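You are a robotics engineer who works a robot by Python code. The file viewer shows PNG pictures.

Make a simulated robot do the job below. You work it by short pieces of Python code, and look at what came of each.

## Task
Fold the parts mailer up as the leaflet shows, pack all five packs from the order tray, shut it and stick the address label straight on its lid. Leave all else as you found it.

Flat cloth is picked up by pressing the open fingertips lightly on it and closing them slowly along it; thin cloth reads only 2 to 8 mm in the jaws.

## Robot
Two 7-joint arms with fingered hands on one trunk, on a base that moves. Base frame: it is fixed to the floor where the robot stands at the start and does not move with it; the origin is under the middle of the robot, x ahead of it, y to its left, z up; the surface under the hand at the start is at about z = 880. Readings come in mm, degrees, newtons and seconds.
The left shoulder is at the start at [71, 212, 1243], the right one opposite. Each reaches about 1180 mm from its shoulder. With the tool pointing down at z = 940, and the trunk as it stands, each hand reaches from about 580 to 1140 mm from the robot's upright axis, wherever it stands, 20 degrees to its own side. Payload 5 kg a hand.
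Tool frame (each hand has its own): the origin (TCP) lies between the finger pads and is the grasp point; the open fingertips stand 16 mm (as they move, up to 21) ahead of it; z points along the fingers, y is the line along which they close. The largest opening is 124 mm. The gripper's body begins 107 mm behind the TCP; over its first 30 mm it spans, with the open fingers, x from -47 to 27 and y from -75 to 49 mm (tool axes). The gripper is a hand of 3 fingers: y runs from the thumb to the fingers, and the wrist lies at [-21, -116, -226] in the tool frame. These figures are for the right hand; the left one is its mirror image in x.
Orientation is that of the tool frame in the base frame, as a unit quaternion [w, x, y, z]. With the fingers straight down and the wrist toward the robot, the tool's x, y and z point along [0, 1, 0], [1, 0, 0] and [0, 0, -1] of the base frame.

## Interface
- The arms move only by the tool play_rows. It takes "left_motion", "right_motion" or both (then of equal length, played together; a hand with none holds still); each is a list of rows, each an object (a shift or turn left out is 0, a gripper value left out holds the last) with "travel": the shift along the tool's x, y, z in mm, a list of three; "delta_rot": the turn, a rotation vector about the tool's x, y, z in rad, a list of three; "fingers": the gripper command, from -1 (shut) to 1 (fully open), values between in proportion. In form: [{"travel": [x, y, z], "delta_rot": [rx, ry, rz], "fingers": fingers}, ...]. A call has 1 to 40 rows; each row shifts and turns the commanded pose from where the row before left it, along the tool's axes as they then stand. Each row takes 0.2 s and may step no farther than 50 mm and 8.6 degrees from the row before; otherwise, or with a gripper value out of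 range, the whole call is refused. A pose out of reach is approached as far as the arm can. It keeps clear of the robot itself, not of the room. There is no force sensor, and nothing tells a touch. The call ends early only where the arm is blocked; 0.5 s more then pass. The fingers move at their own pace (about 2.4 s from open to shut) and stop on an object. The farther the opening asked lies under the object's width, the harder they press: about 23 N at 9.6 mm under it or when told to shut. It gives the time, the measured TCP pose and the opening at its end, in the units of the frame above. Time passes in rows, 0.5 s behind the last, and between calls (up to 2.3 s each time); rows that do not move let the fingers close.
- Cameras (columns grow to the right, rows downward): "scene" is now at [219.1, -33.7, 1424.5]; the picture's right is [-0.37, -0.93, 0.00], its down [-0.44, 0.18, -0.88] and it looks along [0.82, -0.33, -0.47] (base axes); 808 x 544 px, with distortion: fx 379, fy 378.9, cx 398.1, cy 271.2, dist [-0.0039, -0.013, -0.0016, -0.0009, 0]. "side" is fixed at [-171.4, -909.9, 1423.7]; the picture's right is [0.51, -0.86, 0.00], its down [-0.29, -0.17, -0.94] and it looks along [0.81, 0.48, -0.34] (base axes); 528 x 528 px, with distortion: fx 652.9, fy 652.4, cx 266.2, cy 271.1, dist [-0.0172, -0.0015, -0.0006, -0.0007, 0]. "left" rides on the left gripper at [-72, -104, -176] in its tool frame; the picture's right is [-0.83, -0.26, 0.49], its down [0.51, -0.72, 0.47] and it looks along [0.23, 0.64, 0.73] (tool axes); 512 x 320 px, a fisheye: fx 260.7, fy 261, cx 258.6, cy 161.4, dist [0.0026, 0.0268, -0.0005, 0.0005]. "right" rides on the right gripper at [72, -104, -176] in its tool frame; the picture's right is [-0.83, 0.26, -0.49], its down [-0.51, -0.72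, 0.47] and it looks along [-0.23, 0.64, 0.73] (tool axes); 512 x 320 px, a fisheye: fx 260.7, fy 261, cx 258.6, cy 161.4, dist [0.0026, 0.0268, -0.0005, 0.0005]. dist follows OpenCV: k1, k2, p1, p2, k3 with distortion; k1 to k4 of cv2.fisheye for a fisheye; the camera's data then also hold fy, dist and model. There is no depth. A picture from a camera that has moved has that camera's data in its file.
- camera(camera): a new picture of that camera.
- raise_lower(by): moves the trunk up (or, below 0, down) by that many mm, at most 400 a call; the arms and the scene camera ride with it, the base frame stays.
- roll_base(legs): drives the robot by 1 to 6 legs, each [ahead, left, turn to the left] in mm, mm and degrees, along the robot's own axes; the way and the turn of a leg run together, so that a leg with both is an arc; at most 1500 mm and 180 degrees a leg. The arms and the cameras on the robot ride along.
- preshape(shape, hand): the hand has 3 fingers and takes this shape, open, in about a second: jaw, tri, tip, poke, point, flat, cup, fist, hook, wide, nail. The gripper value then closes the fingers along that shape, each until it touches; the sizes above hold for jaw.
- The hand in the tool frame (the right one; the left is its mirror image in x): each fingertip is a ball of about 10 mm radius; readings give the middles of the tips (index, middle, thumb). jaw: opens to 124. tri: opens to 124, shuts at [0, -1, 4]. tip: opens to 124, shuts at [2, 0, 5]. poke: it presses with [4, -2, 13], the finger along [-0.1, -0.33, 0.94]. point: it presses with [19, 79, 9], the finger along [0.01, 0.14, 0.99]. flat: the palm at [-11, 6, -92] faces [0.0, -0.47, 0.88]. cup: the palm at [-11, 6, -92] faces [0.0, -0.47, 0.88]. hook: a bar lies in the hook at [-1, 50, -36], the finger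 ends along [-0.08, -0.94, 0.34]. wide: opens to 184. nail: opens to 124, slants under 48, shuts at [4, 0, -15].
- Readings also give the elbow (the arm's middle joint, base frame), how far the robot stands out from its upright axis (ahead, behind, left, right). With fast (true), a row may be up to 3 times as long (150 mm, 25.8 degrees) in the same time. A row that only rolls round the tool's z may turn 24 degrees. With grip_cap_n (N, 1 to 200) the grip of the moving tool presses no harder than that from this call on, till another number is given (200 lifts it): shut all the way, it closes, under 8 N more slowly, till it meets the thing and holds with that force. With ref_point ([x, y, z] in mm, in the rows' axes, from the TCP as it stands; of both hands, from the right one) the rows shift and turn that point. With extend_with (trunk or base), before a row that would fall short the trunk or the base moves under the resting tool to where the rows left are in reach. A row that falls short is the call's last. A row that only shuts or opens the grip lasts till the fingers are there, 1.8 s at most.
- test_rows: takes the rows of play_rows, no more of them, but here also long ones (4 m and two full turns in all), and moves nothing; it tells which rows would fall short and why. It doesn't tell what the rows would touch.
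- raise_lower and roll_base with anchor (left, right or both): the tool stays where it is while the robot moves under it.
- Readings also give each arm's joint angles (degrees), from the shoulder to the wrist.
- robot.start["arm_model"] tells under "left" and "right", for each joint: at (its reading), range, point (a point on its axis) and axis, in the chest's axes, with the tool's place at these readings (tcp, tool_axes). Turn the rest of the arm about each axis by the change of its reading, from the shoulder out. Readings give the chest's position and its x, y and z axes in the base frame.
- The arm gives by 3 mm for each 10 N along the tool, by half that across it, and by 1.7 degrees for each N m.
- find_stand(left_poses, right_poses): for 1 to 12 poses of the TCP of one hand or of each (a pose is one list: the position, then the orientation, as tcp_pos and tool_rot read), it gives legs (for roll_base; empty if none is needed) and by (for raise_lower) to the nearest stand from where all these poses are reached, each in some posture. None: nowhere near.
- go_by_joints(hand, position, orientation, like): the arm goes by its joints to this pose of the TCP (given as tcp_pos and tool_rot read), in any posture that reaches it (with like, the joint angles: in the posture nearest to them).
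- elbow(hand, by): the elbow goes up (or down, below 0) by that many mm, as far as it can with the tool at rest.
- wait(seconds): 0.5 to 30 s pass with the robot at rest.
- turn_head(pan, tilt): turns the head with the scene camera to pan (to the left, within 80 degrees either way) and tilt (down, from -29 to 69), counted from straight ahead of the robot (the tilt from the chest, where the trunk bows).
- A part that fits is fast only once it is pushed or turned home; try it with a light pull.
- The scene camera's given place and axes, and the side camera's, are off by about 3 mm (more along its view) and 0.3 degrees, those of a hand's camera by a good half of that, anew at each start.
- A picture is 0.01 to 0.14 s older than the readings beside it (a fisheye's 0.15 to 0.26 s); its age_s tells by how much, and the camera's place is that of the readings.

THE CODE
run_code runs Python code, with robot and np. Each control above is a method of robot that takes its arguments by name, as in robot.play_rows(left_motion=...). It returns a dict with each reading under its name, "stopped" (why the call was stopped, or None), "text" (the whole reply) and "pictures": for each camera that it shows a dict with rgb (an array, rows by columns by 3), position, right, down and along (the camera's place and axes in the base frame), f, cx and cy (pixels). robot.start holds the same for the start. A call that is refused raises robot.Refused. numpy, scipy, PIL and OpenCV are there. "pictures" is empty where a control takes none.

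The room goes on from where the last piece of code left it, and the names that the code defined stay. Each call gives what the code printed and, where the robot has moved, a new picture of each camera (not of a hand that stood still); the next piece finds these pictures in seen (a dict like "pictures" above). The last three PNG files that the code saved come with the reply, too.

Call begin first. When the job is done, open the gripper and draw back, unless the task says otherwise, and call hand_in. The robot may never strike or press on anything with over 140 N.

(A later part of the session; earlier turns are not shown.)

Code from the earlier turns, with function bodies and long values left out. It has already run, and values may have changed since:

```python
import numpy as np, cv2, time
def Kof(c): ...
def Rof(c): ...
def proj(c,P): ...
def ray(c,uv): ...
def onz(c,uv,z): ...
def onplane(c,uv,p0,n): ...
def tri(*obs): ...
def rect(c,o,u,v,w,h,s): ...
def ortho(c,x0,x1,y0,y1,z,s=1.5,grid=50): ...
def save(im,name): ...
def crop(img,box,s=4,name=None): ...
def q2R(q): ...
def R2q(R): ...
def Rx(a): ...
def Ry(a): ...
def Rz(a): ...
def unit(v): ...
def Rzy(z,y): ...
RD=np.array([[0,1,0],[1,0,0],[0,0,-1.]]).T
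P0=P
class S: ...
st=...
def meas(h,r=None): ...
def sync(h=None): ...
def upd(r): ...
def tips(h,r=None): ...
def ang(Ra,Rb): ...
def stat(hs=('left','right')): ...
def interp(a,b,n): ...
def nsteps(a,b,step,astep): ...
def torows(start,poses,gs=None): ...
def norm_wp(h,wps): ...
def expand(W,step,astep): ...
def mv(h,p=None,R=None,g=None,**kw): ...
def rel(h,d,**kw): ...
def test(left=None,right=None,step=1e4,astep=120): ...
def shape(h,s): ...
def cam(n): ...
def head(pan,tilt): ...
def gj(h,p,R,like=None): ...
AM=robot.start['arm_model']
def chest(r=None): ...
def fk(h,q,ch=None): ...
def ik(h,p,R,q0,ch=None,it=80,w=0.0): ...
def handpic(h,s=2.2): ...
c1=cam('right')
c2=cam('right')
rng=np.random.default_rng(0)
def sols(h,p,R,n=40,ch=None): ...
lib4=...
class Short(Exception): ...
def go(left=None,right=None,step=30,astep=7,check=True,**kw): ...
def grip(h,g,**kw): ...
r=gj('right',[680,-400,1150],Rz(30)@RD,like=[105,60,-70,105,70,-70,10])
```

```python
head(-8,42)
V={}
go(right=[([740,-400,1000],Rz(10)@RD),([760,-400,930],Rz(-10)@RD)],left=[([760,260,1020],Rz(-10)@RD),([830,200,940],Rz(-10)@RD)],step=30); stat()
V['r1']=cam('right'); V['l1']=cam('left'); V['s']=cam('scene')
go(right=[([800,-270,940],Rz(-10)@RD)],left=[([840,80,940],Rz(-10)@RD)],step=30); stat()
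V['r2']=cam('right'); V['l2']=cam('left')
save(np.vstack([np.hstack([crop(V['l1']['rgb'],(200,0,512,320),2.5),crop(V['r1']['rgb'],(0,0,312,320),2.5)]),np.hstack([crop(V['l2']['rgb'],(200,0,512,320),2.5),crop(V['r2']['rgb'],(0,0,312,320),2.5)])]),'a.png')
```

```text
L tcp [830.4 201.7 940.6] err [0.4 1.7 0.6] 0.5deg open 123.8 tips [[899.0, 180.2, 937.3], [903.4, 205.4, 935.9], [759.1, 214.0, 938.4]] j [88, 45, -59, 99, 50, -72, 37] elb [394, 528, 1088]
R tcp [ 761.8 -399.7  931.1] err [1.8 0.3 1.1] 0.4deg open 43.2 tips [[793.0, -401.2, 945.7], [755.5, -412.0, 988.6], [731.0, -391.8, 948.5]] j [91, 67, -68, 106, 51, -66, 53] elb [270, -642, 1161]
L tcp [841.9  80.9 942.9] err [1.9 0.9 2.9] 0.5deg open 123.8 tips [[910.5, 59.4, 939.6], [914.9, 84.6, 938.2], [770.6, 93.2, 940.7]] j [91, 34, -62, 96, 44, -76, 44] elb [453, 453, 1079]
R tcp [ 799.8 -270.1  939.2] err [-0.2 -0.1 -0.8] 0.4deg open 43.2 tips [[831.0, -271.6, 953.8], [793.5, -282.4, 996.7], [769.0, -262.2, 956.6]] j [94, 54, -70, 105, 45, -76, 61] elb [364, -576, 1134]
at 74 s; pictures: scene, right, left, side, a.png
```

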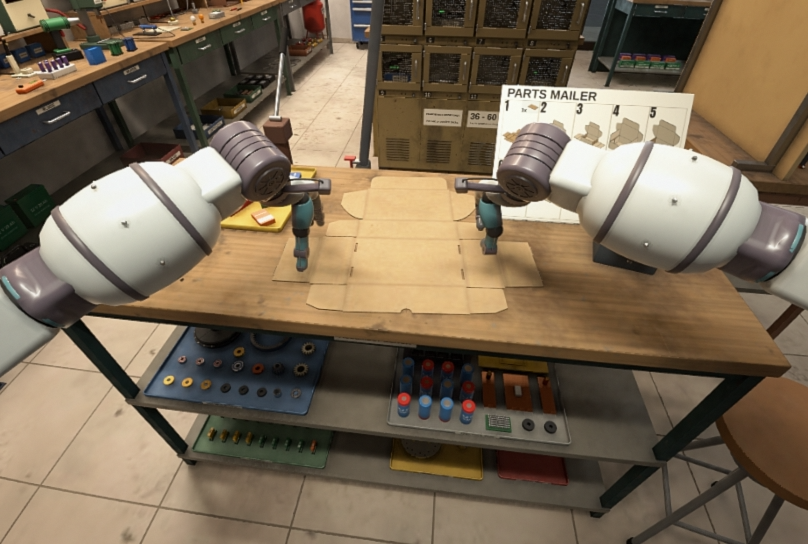

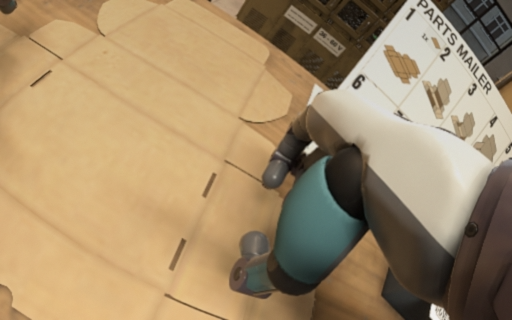

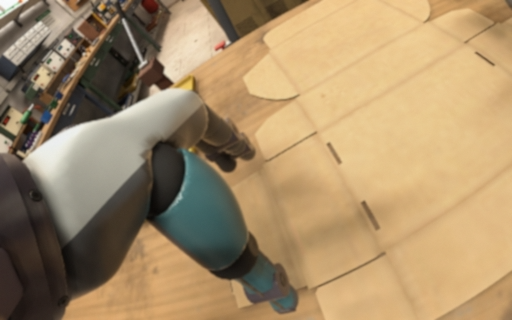

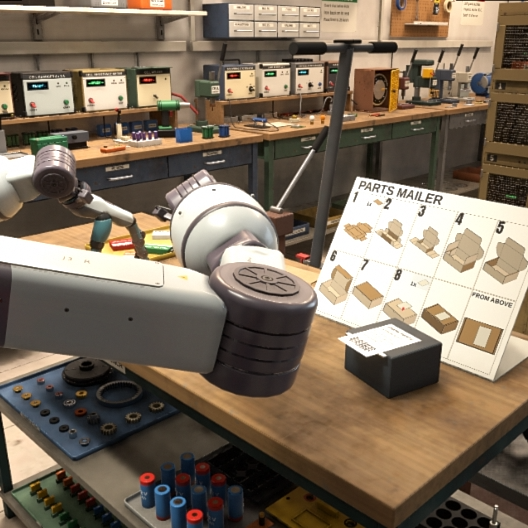

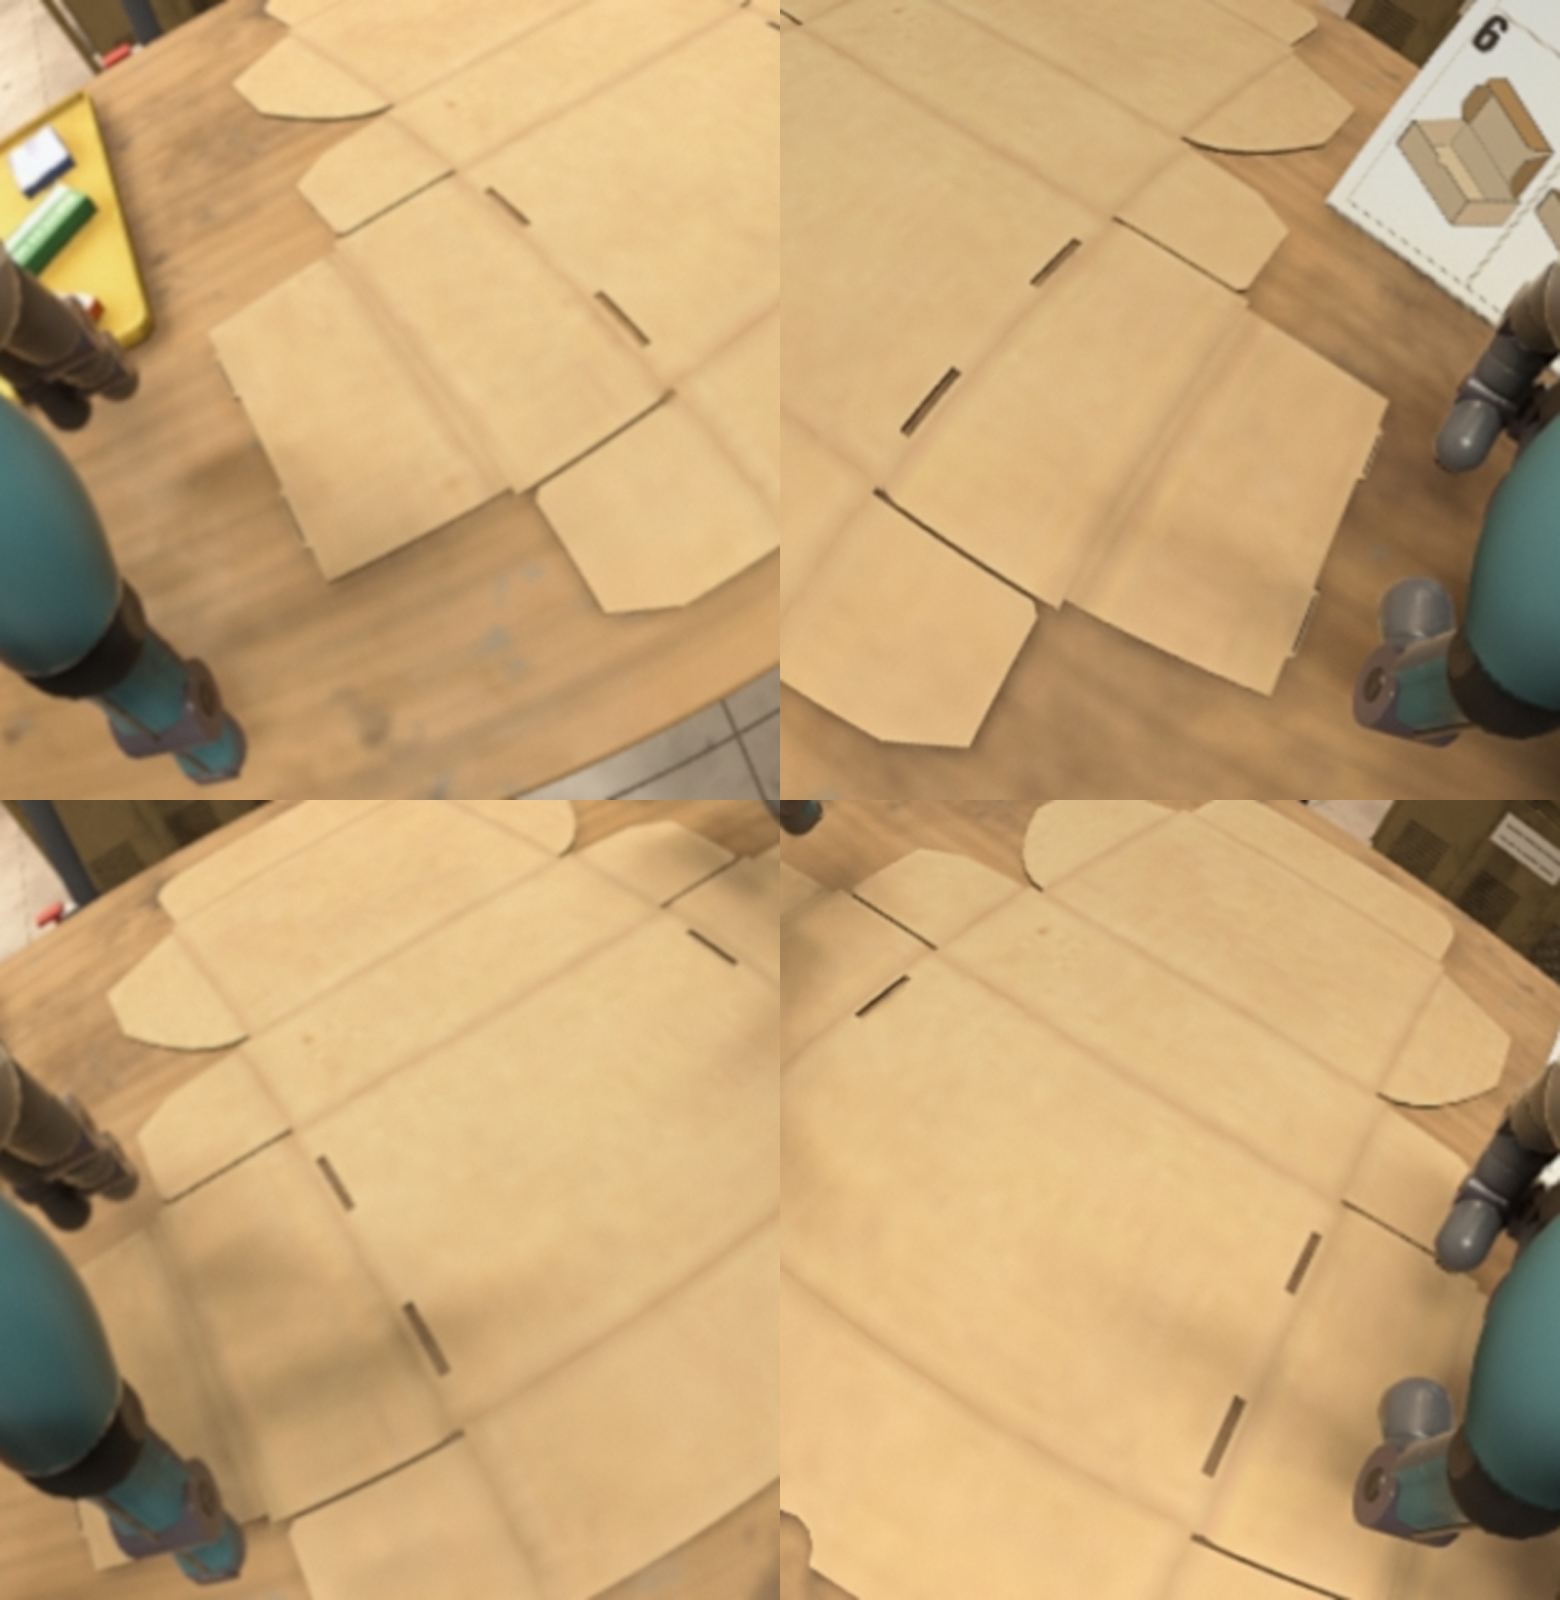

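```python
def L(x,y): return (200+(x+0.5)/2.5-0.5,(y%800+0.5)/2.5-0.5)
def Rr(x,y): return ((x-780+0.5)/2.5-0.5,(y%800+0.5)/2.5-0.5)
F={}
F['slotLB']=tri((V['l1'],L(507,206)),(V['l2'],L(336,1182)),(V['r2'],Rr(883,996)))
F['slotLF']=tri((V['l1'],L(622,318)),(V['l2'],L(426,1338)))
F['slotRB']=tri((V['r1'],Rr(1056,262)),(V['r2'],Rr(1303,1263)),(V['l2'],L(712,947)))
F['slotRF']=tri((V['r1'],Rr(930,402)),(V['r2'],Rr(1224,1436)))
F['innerLF']=tri((V['l1'],L(331,580)),(V['l2'],L(99,1570)))
F['wingL']=tri((V['l1'],L(233,83)),(V['l2'],L(106,995)))
F['wingR']=tri((V['r1'],Rr(1354,108)),(V['r2'],Rr(1509,1040)))
F['earLB']=tri((V['l1'],L(297,187)),(V['l2'],L(137,1137)),(V['r2'],Rr(918,849)))
def r3(x,y): return ((x+.5)/3-.5,(y+.5)/3-.5)
F['innerRF']=tri((V['r1'],Rr(1271,694)),(c1,r3(581,816)))
F['innerRB']=tri((V['r1'],Rr(1388,403)),(c1,r3(774,636)))
F['earRF']=tri((V['r1'],Rr(970,746)),(c1,r3(347,750)))
F['earRB']=tri((V['r1'],Rr(1288,232)),(c1,r3(744,467)))
F['wingR2']=tri((V['r1'],Rr(1354,108)),(c1,r3(849,364)))
for k,v in F.items(): print(k,v)
S4=np.array([F[k][0] for k in ['slotLB','slotLF','slotRB','slotRF']]); print(S4.mean(0)); d=S4[:2].mean(0)-S4[2:].mean(0); print(np.degrees(np.arctan2(-d[0],d[1])),np.linalg.norm(d))
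```

```text
slotLB (array([883.8,  -9.9, 882.9]), [2.5, 0.2, 2.5])
slotLF (array([804.4,   4.3, 884.4]), [1.2, 1.2])
slotRB (array([ 843. , -235.1,  882.1]), [0.8, 1.2, 1.5])
slotRF (array([ 761.7, -221.8,  883.5]), [0.5, 0.5])
innerLF (array([801.3, 162.5, 884.9]), [1.2, 1.2])
wingL (array([1111.8,   11. ,  889.5]), [0.9, 0.9])
wingR (array([1053.6, -329.3,  884.8]), [1.0, 1.0])
earLB (array([984.9,  49.7, 883.7]), [2.4, 0.3, 2.5])
innerRF (array([ 706.2, -370.5,  884.7]), [0.2, 0.2])
innerRB (array([ 843.5, -393.8,  884.2]), [0.7, 0.7])
earRF (array([ 659.9, -280. ,  882. ]), [0.5, 0.5])
earRB (array([ 921.9, -323.7,  879.6]), [0.4, 0.4])
wingR2 (array([1056.4, -329.3,  884.5]), [0.3, 0.3])
[ 823.2 -115.6  883.2]
-10.493534967361194 229.44572533254342
at 74 s; pictures: none, as the robot has not moved
```

```python
lib5 = r'''
def setB(x,y,yaw):
    st.Bp=np.array([x,y,ZT],float); st.BR=Rz(yaw); st.Byaw=yaw
def W(x,y=None,z=None):
    v=np.array(x if y is None else [x,y,z],float); return st.Bp+v@st.BR.T
def Bf(p): return (np.array(p,float)-st.Bp)@st.BR
def orthoB(c,x0,x1,y0,y1,z,s=3,grid=20):
    im=rect(c,W(x1,y1,z),st.BR@[0,-1,0],st.BR@[-1,0,0],y1-y0,x1-x0,s).copy()
    if grid:
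        for x in np.arange(np.ceil(x0/grid)*grid,x1,grid):
            r=int(round((x1-x)*s)); cv2.putText(im,str(int(x)),(2,r+4),0,0.4,(0,0,255),1)
            for y in np.arange(np.ceil(y0/grid)*grid,y1,grid):
                q=int(round((y1-y)*s)); cv2.drawMarker(im,(q,r),(0,0,255),cv2.MARKER_CROSS,5,1)
        for y in np.arange(np.ceil(y0/grid)*grid,y1,grid):
            q=int(round((y1-y)*s)); cv2.putText(im,str(int(y)),(q-14,12),0,0.4,(0,0,255),1)
    return im
'''
open('lib5.py','w').write(lib5); ZT=880.; exec(lib5); setB(823.2,-115.6,-10.3)
def enh(im,k=1.8):
    g=im.astype(float); m=cv2.GaussianBlur(g,(0,0),25); return np.clip(m+(g-m)*k,0,255).astype(np.uint8)
save(enh(orthoB(V['r1'],-170,170,-300,40,2.5,4)),'a.png')
save(enh(orthoB(V['r2'],60,380,-200,200,2.5,3.4)),'b.png')
save(enh(orthoB(P0['left'],-170,380,-300,200,2.5,2.5)),'c.png')
```

```text
at 74 s; pictures: a.png, b.png, c.png
```

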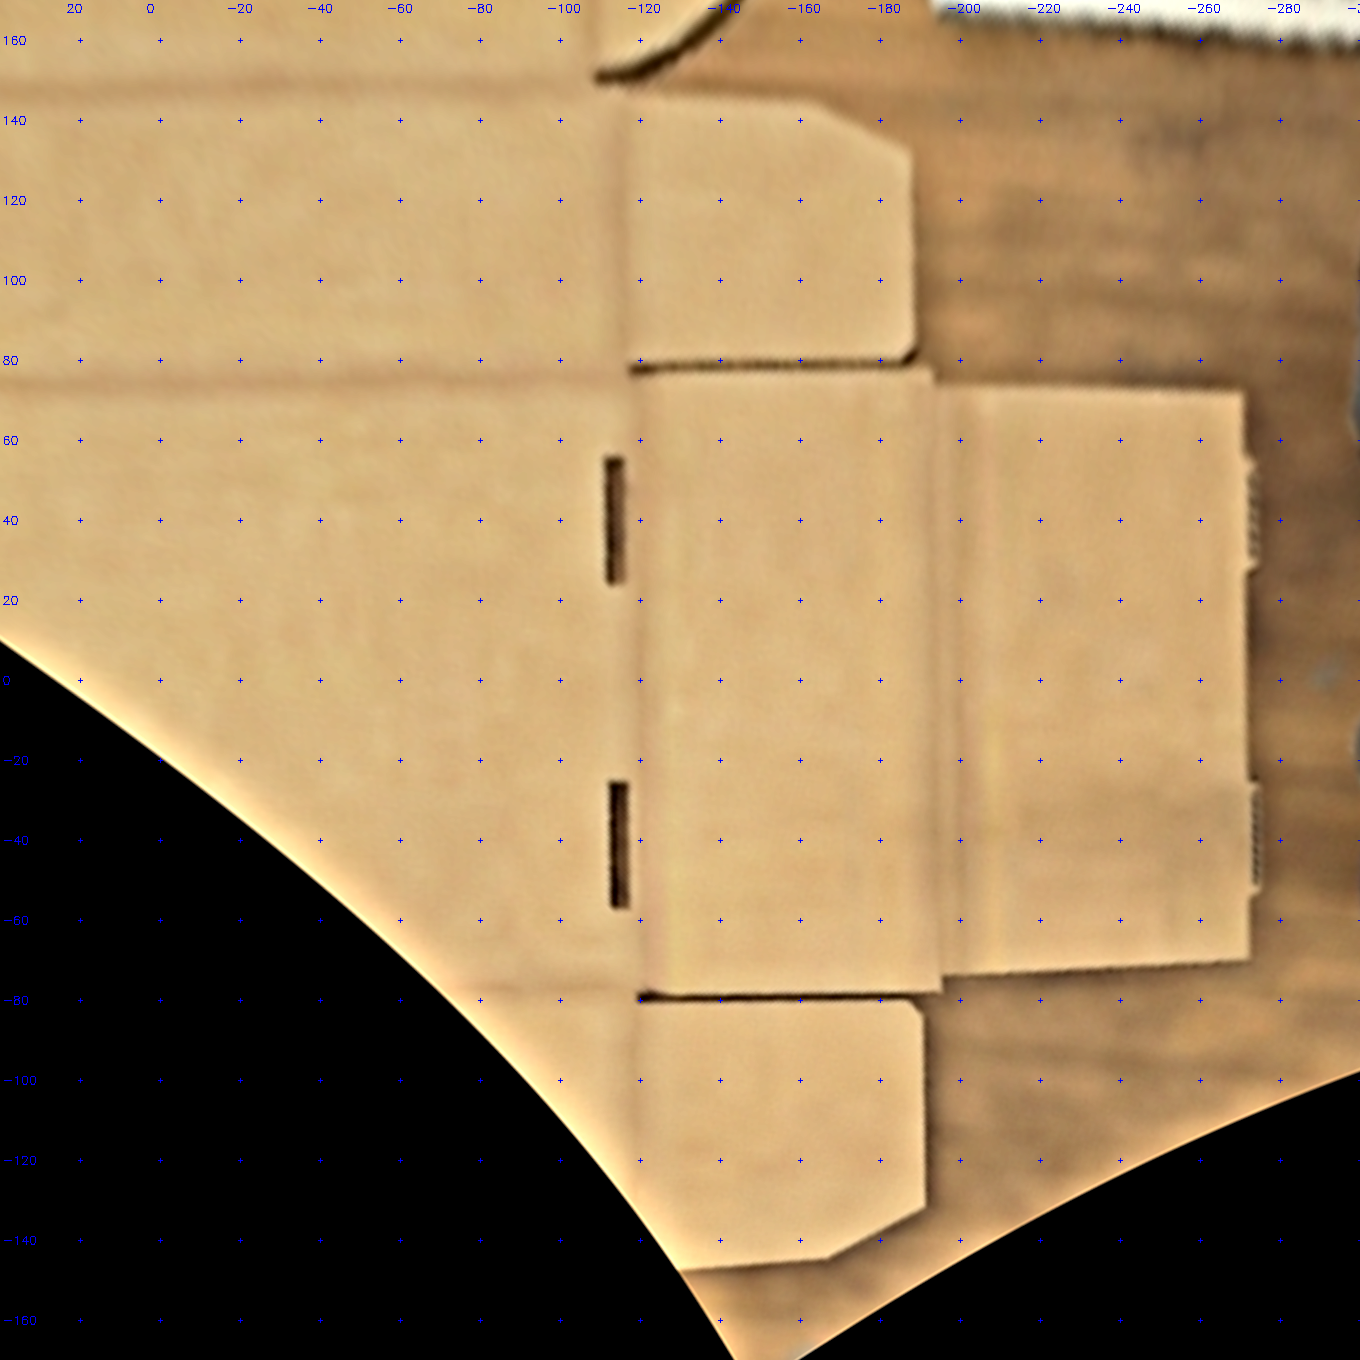

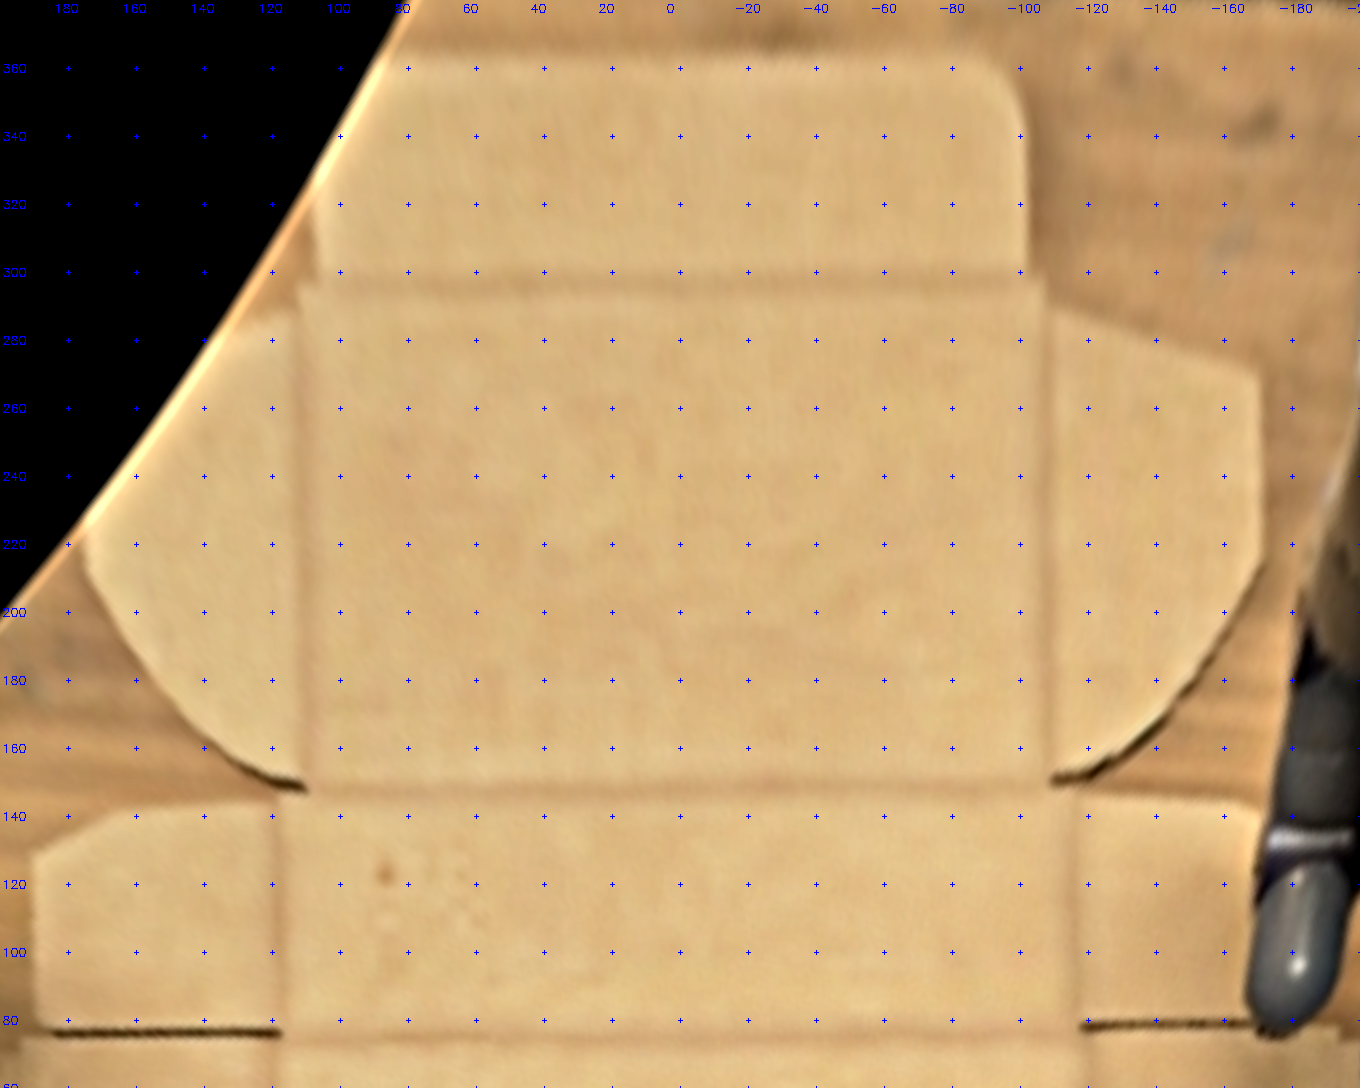

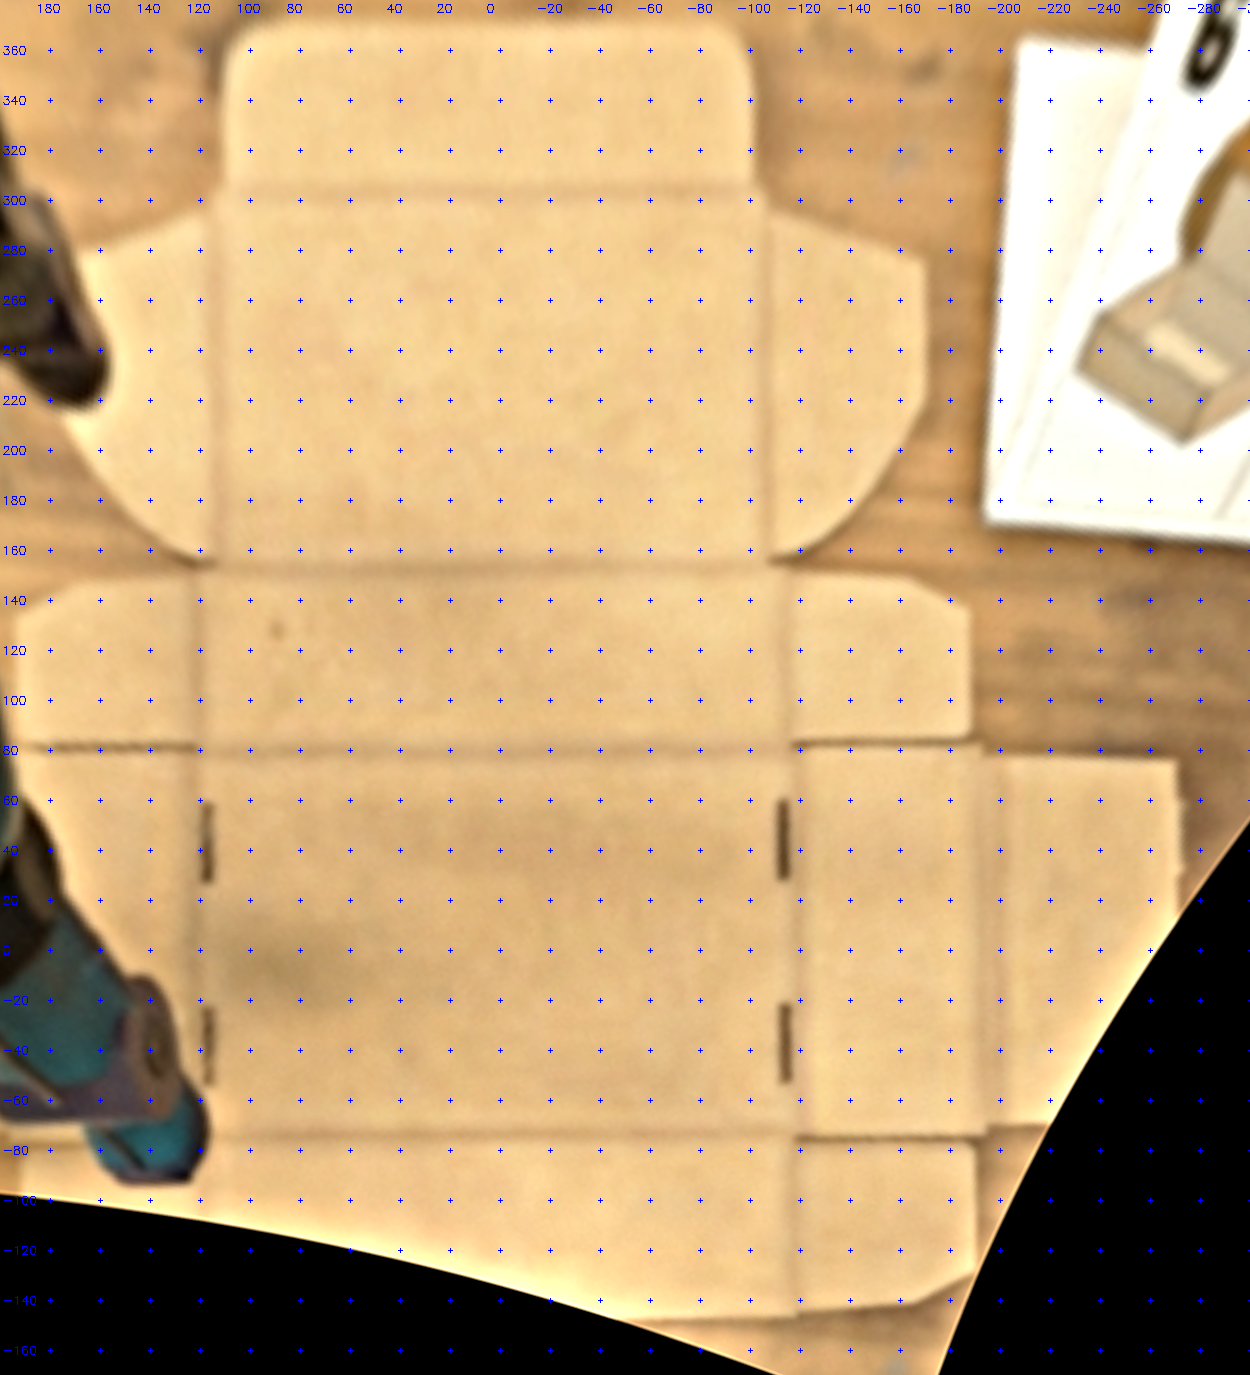

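```python
lib6 = r'''
def HR(az,pitch=0,roll=0):
    # az: direction of tool y (thumb->fingers) in the blank frame; pitch>0 swings the fingers forward/up; roll about the forward axis
    return st.BR@Rz(az)@Rx(roll)@Ry(-pitch)@RD
def at(p,R,off): return np.array(p,float)-R@np.array(off,float)
def sb(hs=('left','right')):
    if isinstance(hs,str): hs=[hs]
    for h in hs:
        p,R=meas(h); pc,Rc=st.cmd[h]
        print(h[0].upper(),'B',Bf(p),'err',(p-pc)@st.BR,'%.1fdeg'%ang(R,Rc),'open',st.last[h+'_opening'],'tipsB',Bf(tips(h)).round(1).tolist(),'j',np.round(st.last[h+'_joint angles']).astype(int).tolist())
def hold(h,n=1):
    a={h+'_motion':[{}]*n}; return upd(robot.play_rows(**a))
'''
open('lib6.py','w').write(lib6); exec(lib6); setB(823.5,-115.6,-9.6)
mv('right',W(-120,-200,90),HR(0))
mv('left',W(0,75,70),HR(-70),g=-0.4); grip('left',-0.4); sb()
mv('left',W(0,75,30),HR(-70)); sb('left')
for z in range(24,11,-2):
    mv('left',W(0,75,z)); sb('left'); print('     ',st.last['left_fingertips'])
```

```text
L B [ 0.6 77.4 74.2] err [0.6 2.4 4.2] 0.4deg open 37.1 tipsB [[2.9, 48.4, 68.2], [24.4, 55.9, 69.6], [-9.5, 104.5, 70.0]] j [96, 22, -62, 74, 86, -72, -36]
R B [-121.7 -199.8   90.6] err [-1.7  0.2  0.6] 0.3deg open 43.2 tipsB [[-90.6, -196.1, 105.1], [-125.8, -213.0, 148.1], [-153.4, -197.2, 108.1]] j [92, 67, -67, 125, 48, -80, 67]
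L B [ 2.5 76.1 31.2] err [2.5 1.1 1.2] 0.4deg open 37.1 tipsB [[4.9, 47.1, 25.2], [26.4, 54.6, 26.6], [-7.6, 103.2, 27.0]] j [93, 21, -62, 72, 85, -70, -38]
L B [ 0.8 76.  26.8] err [0.8 1.  2.8] 0.4deg open 37.1 tipsB [[3.1, 47.0, 20.8], [24.7, 54.5, 22.2], [-9.3, 103.2, 22.6]] j [93, 21, -62, 72, 85, -70, -38]
      [[-7.9, 28.0, 6.1], [14.9, 28.4, 4.7], [-0.1, -29.0, 4.1]]
L B [ 0.1 76.5 24.3] err [0.1 1.5 2.3] 0.4deg open 37.1 tipsB [[2.5, 47.5, 18.3], [24.0, 55.0, 19.7], [-10.0, 103.7, 20.1]] j [93, 21, -62, 72, 85, -70, -38]
      [[-7.9, 28.0, 6.1], [14.9, 28.4, 4.7], [-0.1, -29.0, 4.1]]
L B [ 0.2 73.4 22.5] err [ 0.2 -1.6  2.5] 0.4deg open 37.1 tipsB [[2.5, 44.3, 16.5], [24.0, 51.9, 17.9], [-10.0, 100.5, 18.3]] j [93, 21, -62, 72, 85, -69, -38]
      [[-7.9, 28.0, 6.1], [14.9, 28.4, 4.7], [-0.1, -29.0, 4.1]]
L B [ 0.6 75.2 20.1] err [0.6 0.2 2.1] 0.4deg open 37.1 tipsB [[2.9, 46.2, 14.1], [24.4, 53.8, 15.5], [-9.6, 102.4, 15.9]] j [92, 21, -62, 72, 85, -69, -38]
      [[-7.9, 28.0, 6.1], [14.9, 28.4, 4.7], [-0.1, -29.0, 4.1]]
L B [ 1.6 73.9 19.8] err [ 1.6 -1.1  3.8] 0.3deg open 37.2 tipsB [[3.9, 44.9, 13.7], [25.4, 52.4, 15.2], [-9.7, 101.2, 16.0]] j [92, 21, -62, 72, 85, -69, -38]
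      [[-7.9, 28.0, 6.1], [14.9, 28.4, 4.7], [-1.2, -29.5, 3.7]]
L B [ 1.3 73.8 19.7] err [ 1.3 -1.2  5.7] 0.3deg open 37.3 tipsB [[3.6, 44.7, 13.6], [25.1, 52.3, 15.1], [-8.6, 101.4, 15.9]] j [92, 21, -62, 72, 85, -69, -38]
      [[-7.9, 28.0, 6.1], [14.9, 28.4, 4.7], [0.3, -29.4, 3.7]]
L B [ 1.1 74.  19.6] err [ 1.1 -1.   7.6] 0.3deg open 37.6 tipsB [[3.4, 45.0, 13.5], [24.9, 52.5, 15.0], [-9.0, 101.0, 15.2]] j [92, 21, -62, 72, 85, -69, -38]
      [[-7.9, 28.0, 6.1], [14.9, 28.4, 4.7], [-0.1, -28.8, 4.3]]
at 83 s; pictures: scene, right, left, side
```

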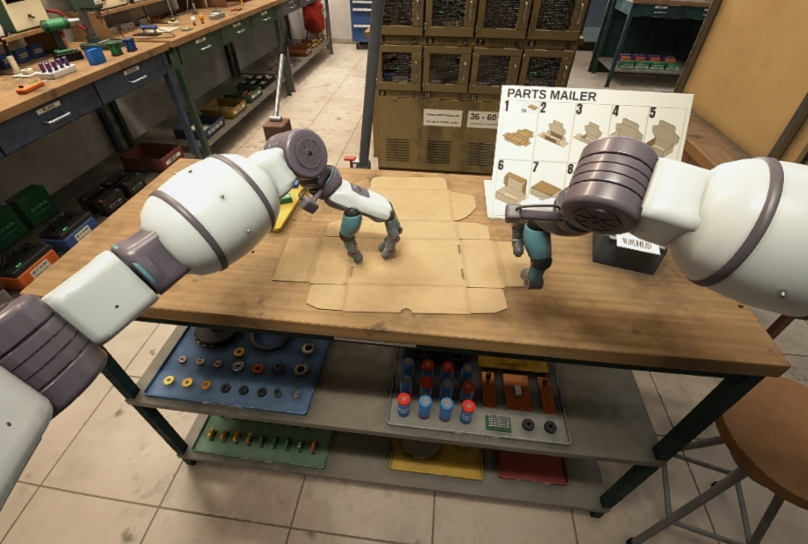

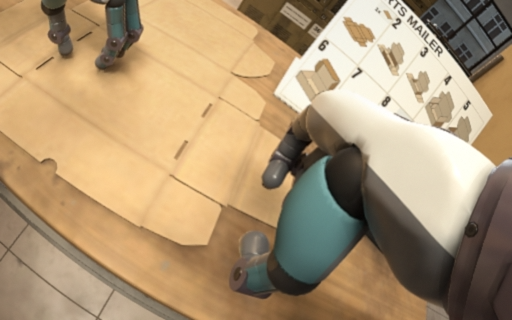

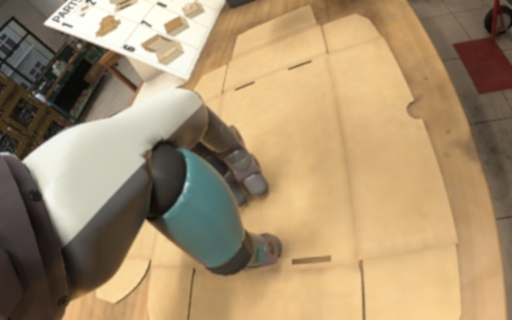

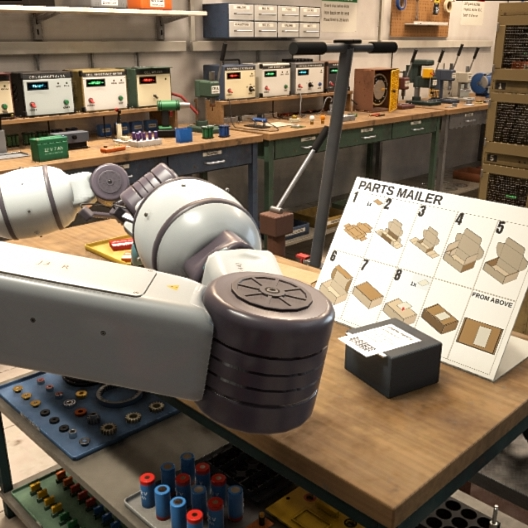

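```python
R=HR(0,6); TH=np.array([2.5,-31.6,-17.6])
mv('right',at(W(-175,-55,45),R,TH),R); sb('right')
for z in [28,22,20,18,16,14,12]:
    mv('right',at(W(-175,-55,z),R,TH)); sb('right')
    if meas('right')[0][2]-st.cmd['right'][0][2]>3.5: break
cl=cam('left'); cr=cam('right')
uv=proj(cl,W(-165,-55,10)); uv2=proj(cr,W(-165,-55,10))
save(np.hstack([crop(cl['rgb'],(uv[0]-60,max(uv[1]-60,0),uv[0]+60,max(uv[1]-60,0)+120),6),crop(cr['rgb'],(uv2[0]-60,200,uv2[0]+60,320),6)]),'a.png')
```

```text
R B [-142.3  -55.8   28.1] err [-0.6  1.7 -2.7] 0.2deg open 43.2 tipsB [[-112.8, -52.0, 45.6], [-151.9, -69.3, 84.9], [-175.5, -53.4, 42.4]] j [88, 50, -74, 126, 29, -88, 81]
R B [-142.1  -58.    12.4] err [-0.4 -0.5 -1.4] 0.2deg open 43.2 tipsB [[-112.6, -54.2, 29.9], [-151.7, -71.5, 69.2], [-175.3, -55.6, 26.7]] j [88, 50, -75, 125, 28, -87, 81]
R B [-141.7  -57.1    5.9] err [ 0.1  0.4 -1.9] 0.2deg open 43.2 tipsB [[-112.2, -53.4, 23.4], [-151.3, -70.6, 62.7], [-174.9, -54.7, 20.2]] j [87, 50, -75, 125, 27, -86, 82]
R B [-140.3  -57.9    4.1] err [ 1.4 -0.4 -1.7] 0.2deg open 43.2 tipsB [[-110.8, -54.1, 21.6], [-149.9, -71.4, 60.9], [-173.5, -55.5, 18.4]] j [87, 50, -75, 125, 27, -86, 82]
R B [-142.9  -57.5    3.2] err [-1.2 -0.  -0.6] 0.3deg open 43.2 tipsB [[-113.4, -53.7, 20.7], [-152.5, -71.0, 60.0], [-176.1, -55.2, 17.5]] j [87, 50, -76, 125, 27, -86, 82]
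R B [-141.4  -58.5    2.9] err [ 0.3 -1.   1.1] 0.2deg open 43.2 tipsB [[-112.0, -54.7, 20.4], [-151.0, -72.0, 59.7], [-174.7, -56.1, 17.2]] j [87, 50, -76, 125, 27, -86, 82]
R B [-141.   -58.    -0.8] err [ 0.7 -0.5 -0.6] 0.2deg open 43.2 tipsB [[-111.5, -54.3, 16.7], [-150.6, -71.5, 56.0], [-174.2, -55.6, 13.5]] j [86, 50, -76, 125, 27, -86, 82]
R B [-140.9  -58.3   -3.4] err [ 0.8 -0.8 -1.2] 0.3deg open 43.2 tipsB [[-111.5, -54.6, 14.1], [-150.6, -71.9, 53.3], [-174.2, -55.9, 10.9]] j [86, 50, -76, 124, 26, -86, 82]
at 90 s; pictures: scene, right, side, a.png
```

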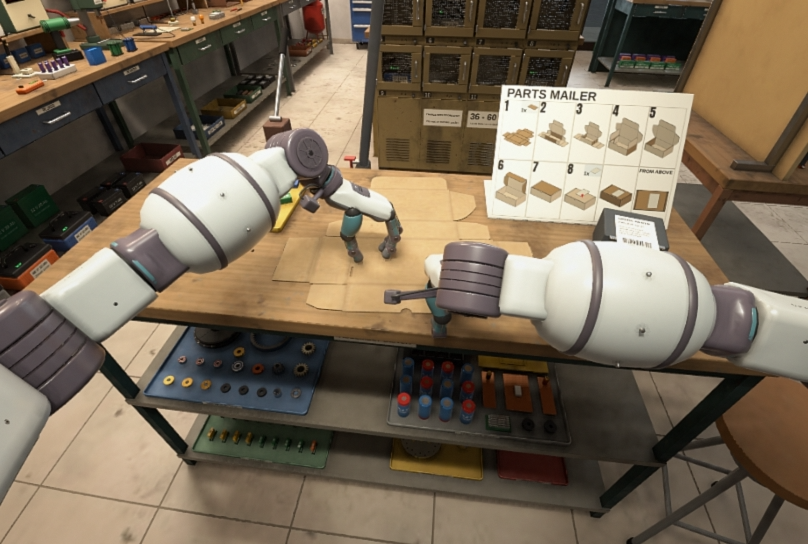

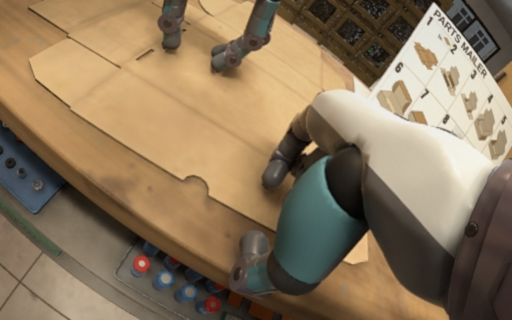

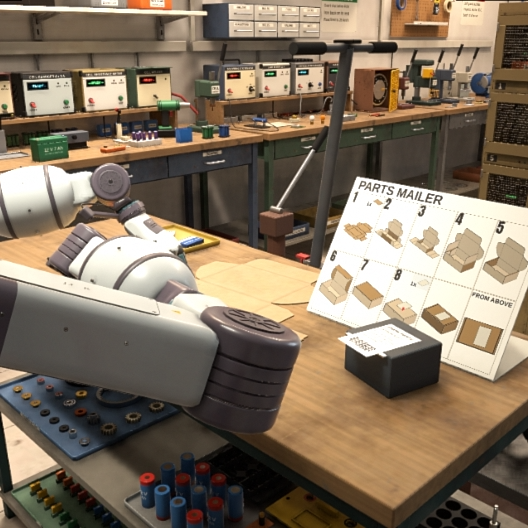

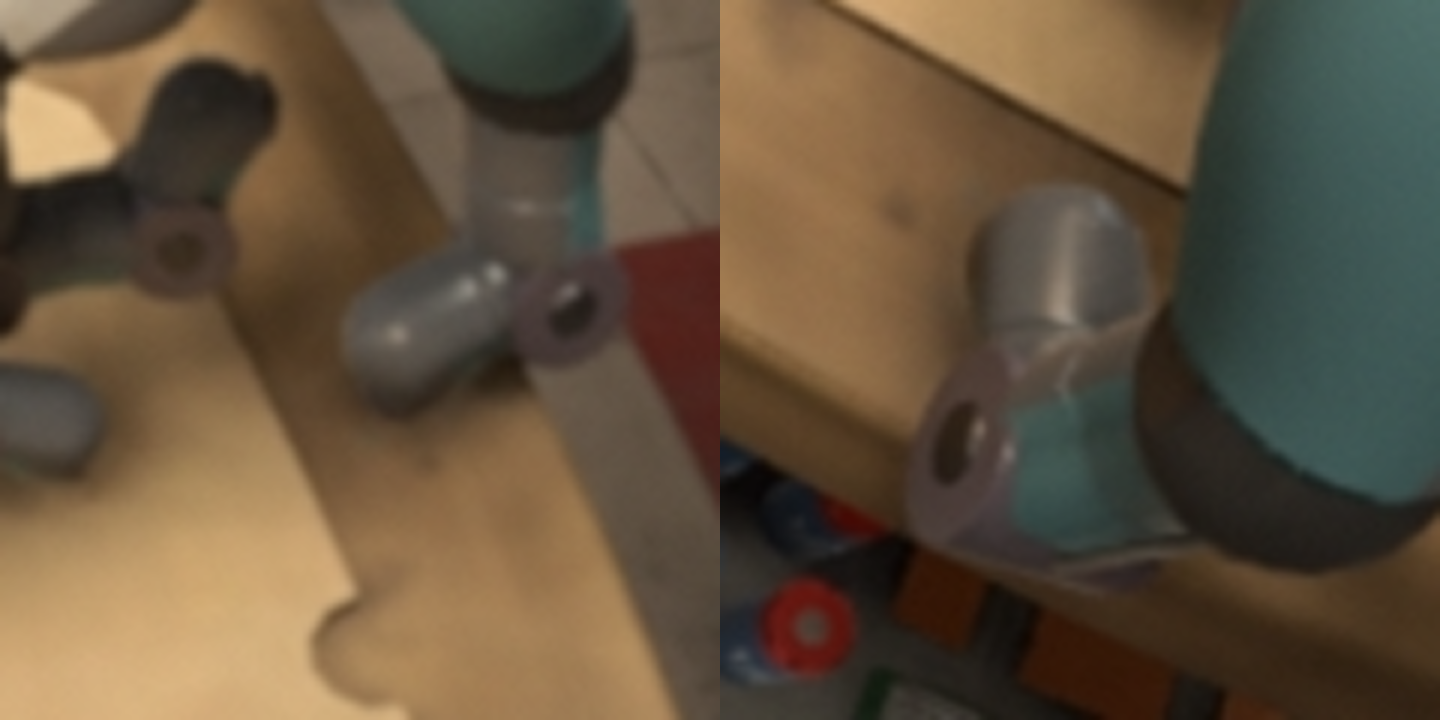

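```python
R=HR(0,9)
mv('right',at(W(-172,-55,15),R,TH),R); sb('right')
for z in [12,10.5,9,7.5,6,4.5]:
    mv('right',at(W(-172,-55,z),R,TH)); sb('right'); print('    ',z,st.last['right_fingertips'])
    if meas('right')[0][2]-st.cmd['right'][0][2]>2.0: break
def zoom(c,P,half=60,s=6):
    uv=proj(c,P); h,w=c['rgb'].shape[:2]
    x0=int(np.clip(uv[0]-half,0,w-2*half)); y0=int(np.clip(uv[1]-half,0,h-2*half))
    return crop(c['rgb'],(x0,y0,x0+2*half,y0+2*half),s)
cl=cam('left'); cr=cam('right')
save(np.hstack([zoom(cl,W(-165,-55,10)),zoom(cr,W(-165,-55,10))]),'a.png')
```

```text
R B [-137.6  -57.8    0.5] err [ 0.4 -0.3 -2.1] 0.2deg open 42.7 tipsB [[-109.2, -53.9, 19.6], [-150.4, -70.9, 56.7], [-172.9, -54.6, 10.6]] j [86, 50, -76, 125, 23, -86, 82]
R B [-137.5  -59.4    0.6] err [ 0.5 -1.9  1. ] 0.2deg open 42.8 tipsB [[-109.1, -55.5, 19.7], [-150.3, -72.5, 56.8], [-172.9, -56.2, 10.7]] j [86, 50, -76, 125, 22, -86, 82]
     12 [[3.8, 31.1, -14.4], [-13.3, -3.8, -57.5], [3.2, -33.3, -15.5]]
R B [-138.3  -58.8   -1.4] err [-0.3 -1.3  0.5] 0.2deg open 44.0 tipsB [[-109.8, -54.9, 17.6], [-151.0, -72.0, 54.9], [-173.0, -56.2, 10.4]] j [86, 50, -76, 125, 22, -86, 82]
     10.5 [[3.8, 31.1, -14.4], [-13.3, -3.8, -57.5], [2.6, -32.4, -17.0]]
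R B [-138.5  -58.9   -1.2] err [-0.5 -1.4  2.2] 0.3deg open 43.0 tipsB [[-110.0, -55.0, 17.8], [-151.0, -72.2, 55.1], [-173.1, -56.4, 10.6]] j [86, 50, -76, 125, 23, -86, 82]
     9 [[3.8, 31.1, -14.4], [-13.3, -3.8, -57.5], [2.6, -32.4, -17.0]]
at 92 s; pictures: scene, right, side, a.png
```

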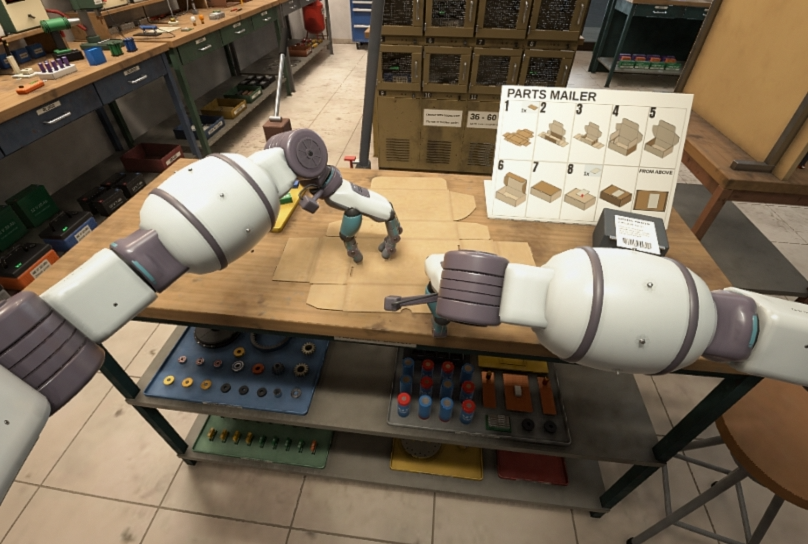

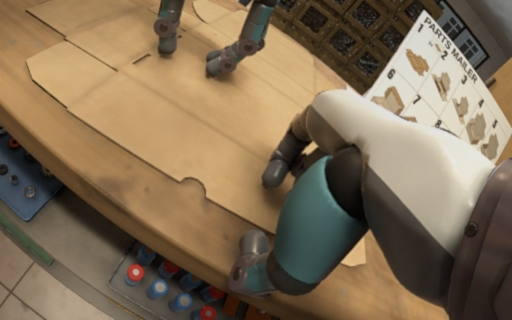

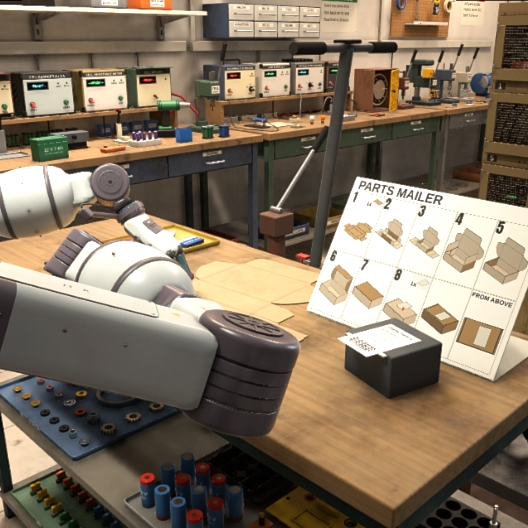

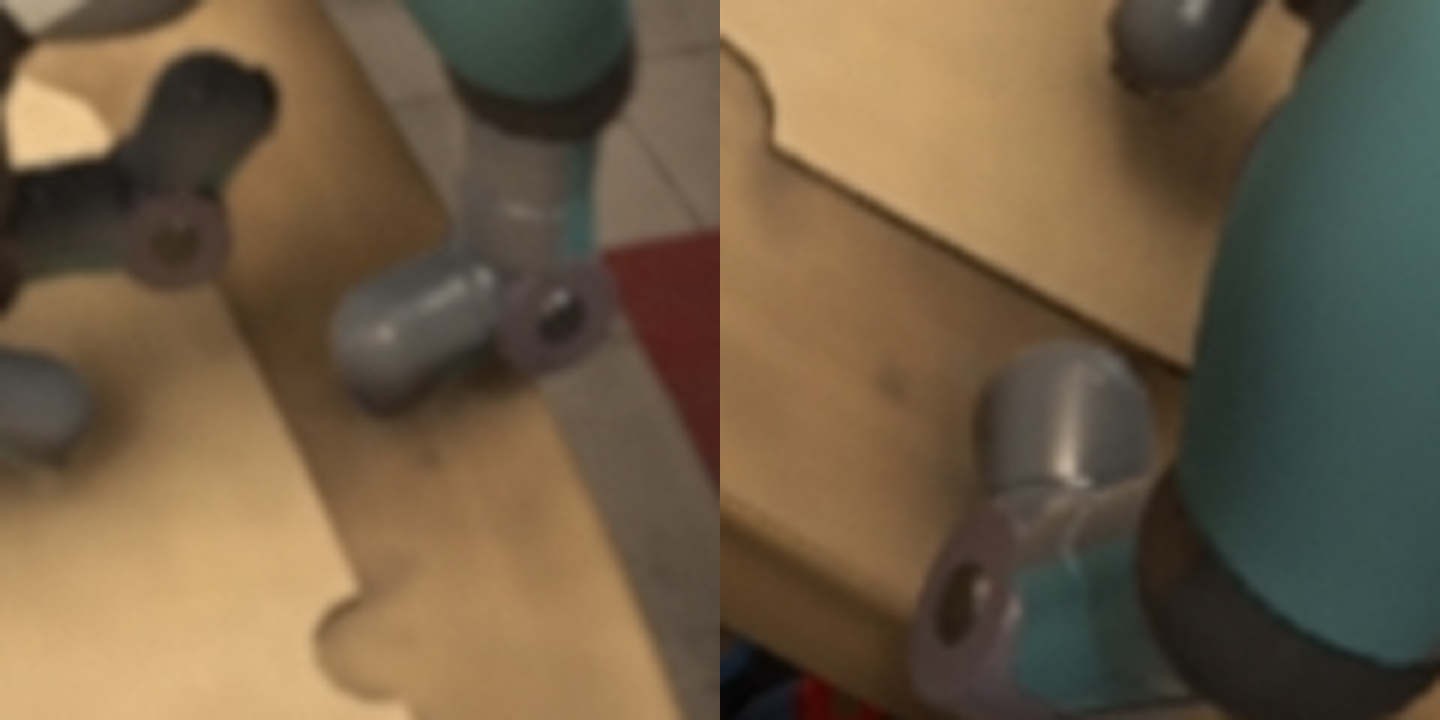

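```python
ims=[]
for x in [-164,-159,-155,-151]:
    mv('right',at(W(x,-55,9),R,TH),step=3); sb('right')
    cl=cam('left'); cr=cam('right')
    ims.append(np.vstack([zoom(cl,W(-155,-45,10),50,4),zoom(cr,W(-155,-45,10),50,4)]))
save(np.hstack(ims),'a.png')
```

```text
R B [-130.8  -57.4    0.3] err [-0.7  0.1  3.7] 0.2deg open 43.2 tipsB [[-102.3, -53.5, 19.3], [-143.4, -70.6, 56.6], [-166.5, -54.9, 11.7]] j [86, 50, -76, 124, 23, -85, 82]
R B [-126.   -57.6    0. ] err [-0.9 -0.1  3.4] 0.2deg open 42.8 tipsB [[-97.4, -53.7, 19.0], [-138.5, -70.8, 56.3], [-160.0, -54.6, 11.0]] j [86, 50, -76, 124, 23, -85, 81]
R B [-123.2  -56.8    0.1] err [-2.2  0.7  3.5] 0.3deg open 42.8 tipsB [[-94.7, -53.0, 19.0], [-135.7, -70.2, 56.4], [-158.1, -54.8, 11.5]] j [86, 50, -75, 123, 23, -85, 81]
R B [-116.9  -58.    -0.6] err [ 0.2 -0.5  2.8] 0.2deg open 43.2 tipsB [[-88.3, -54.1, 18.4], [-129.4, -71.2, 55.7], [-151.5, -56.1, 10.0]] j [87, 50, -76, 122, 24, -84, 81]
at 96 s; pictures: scene, right, left, side, a.png
```

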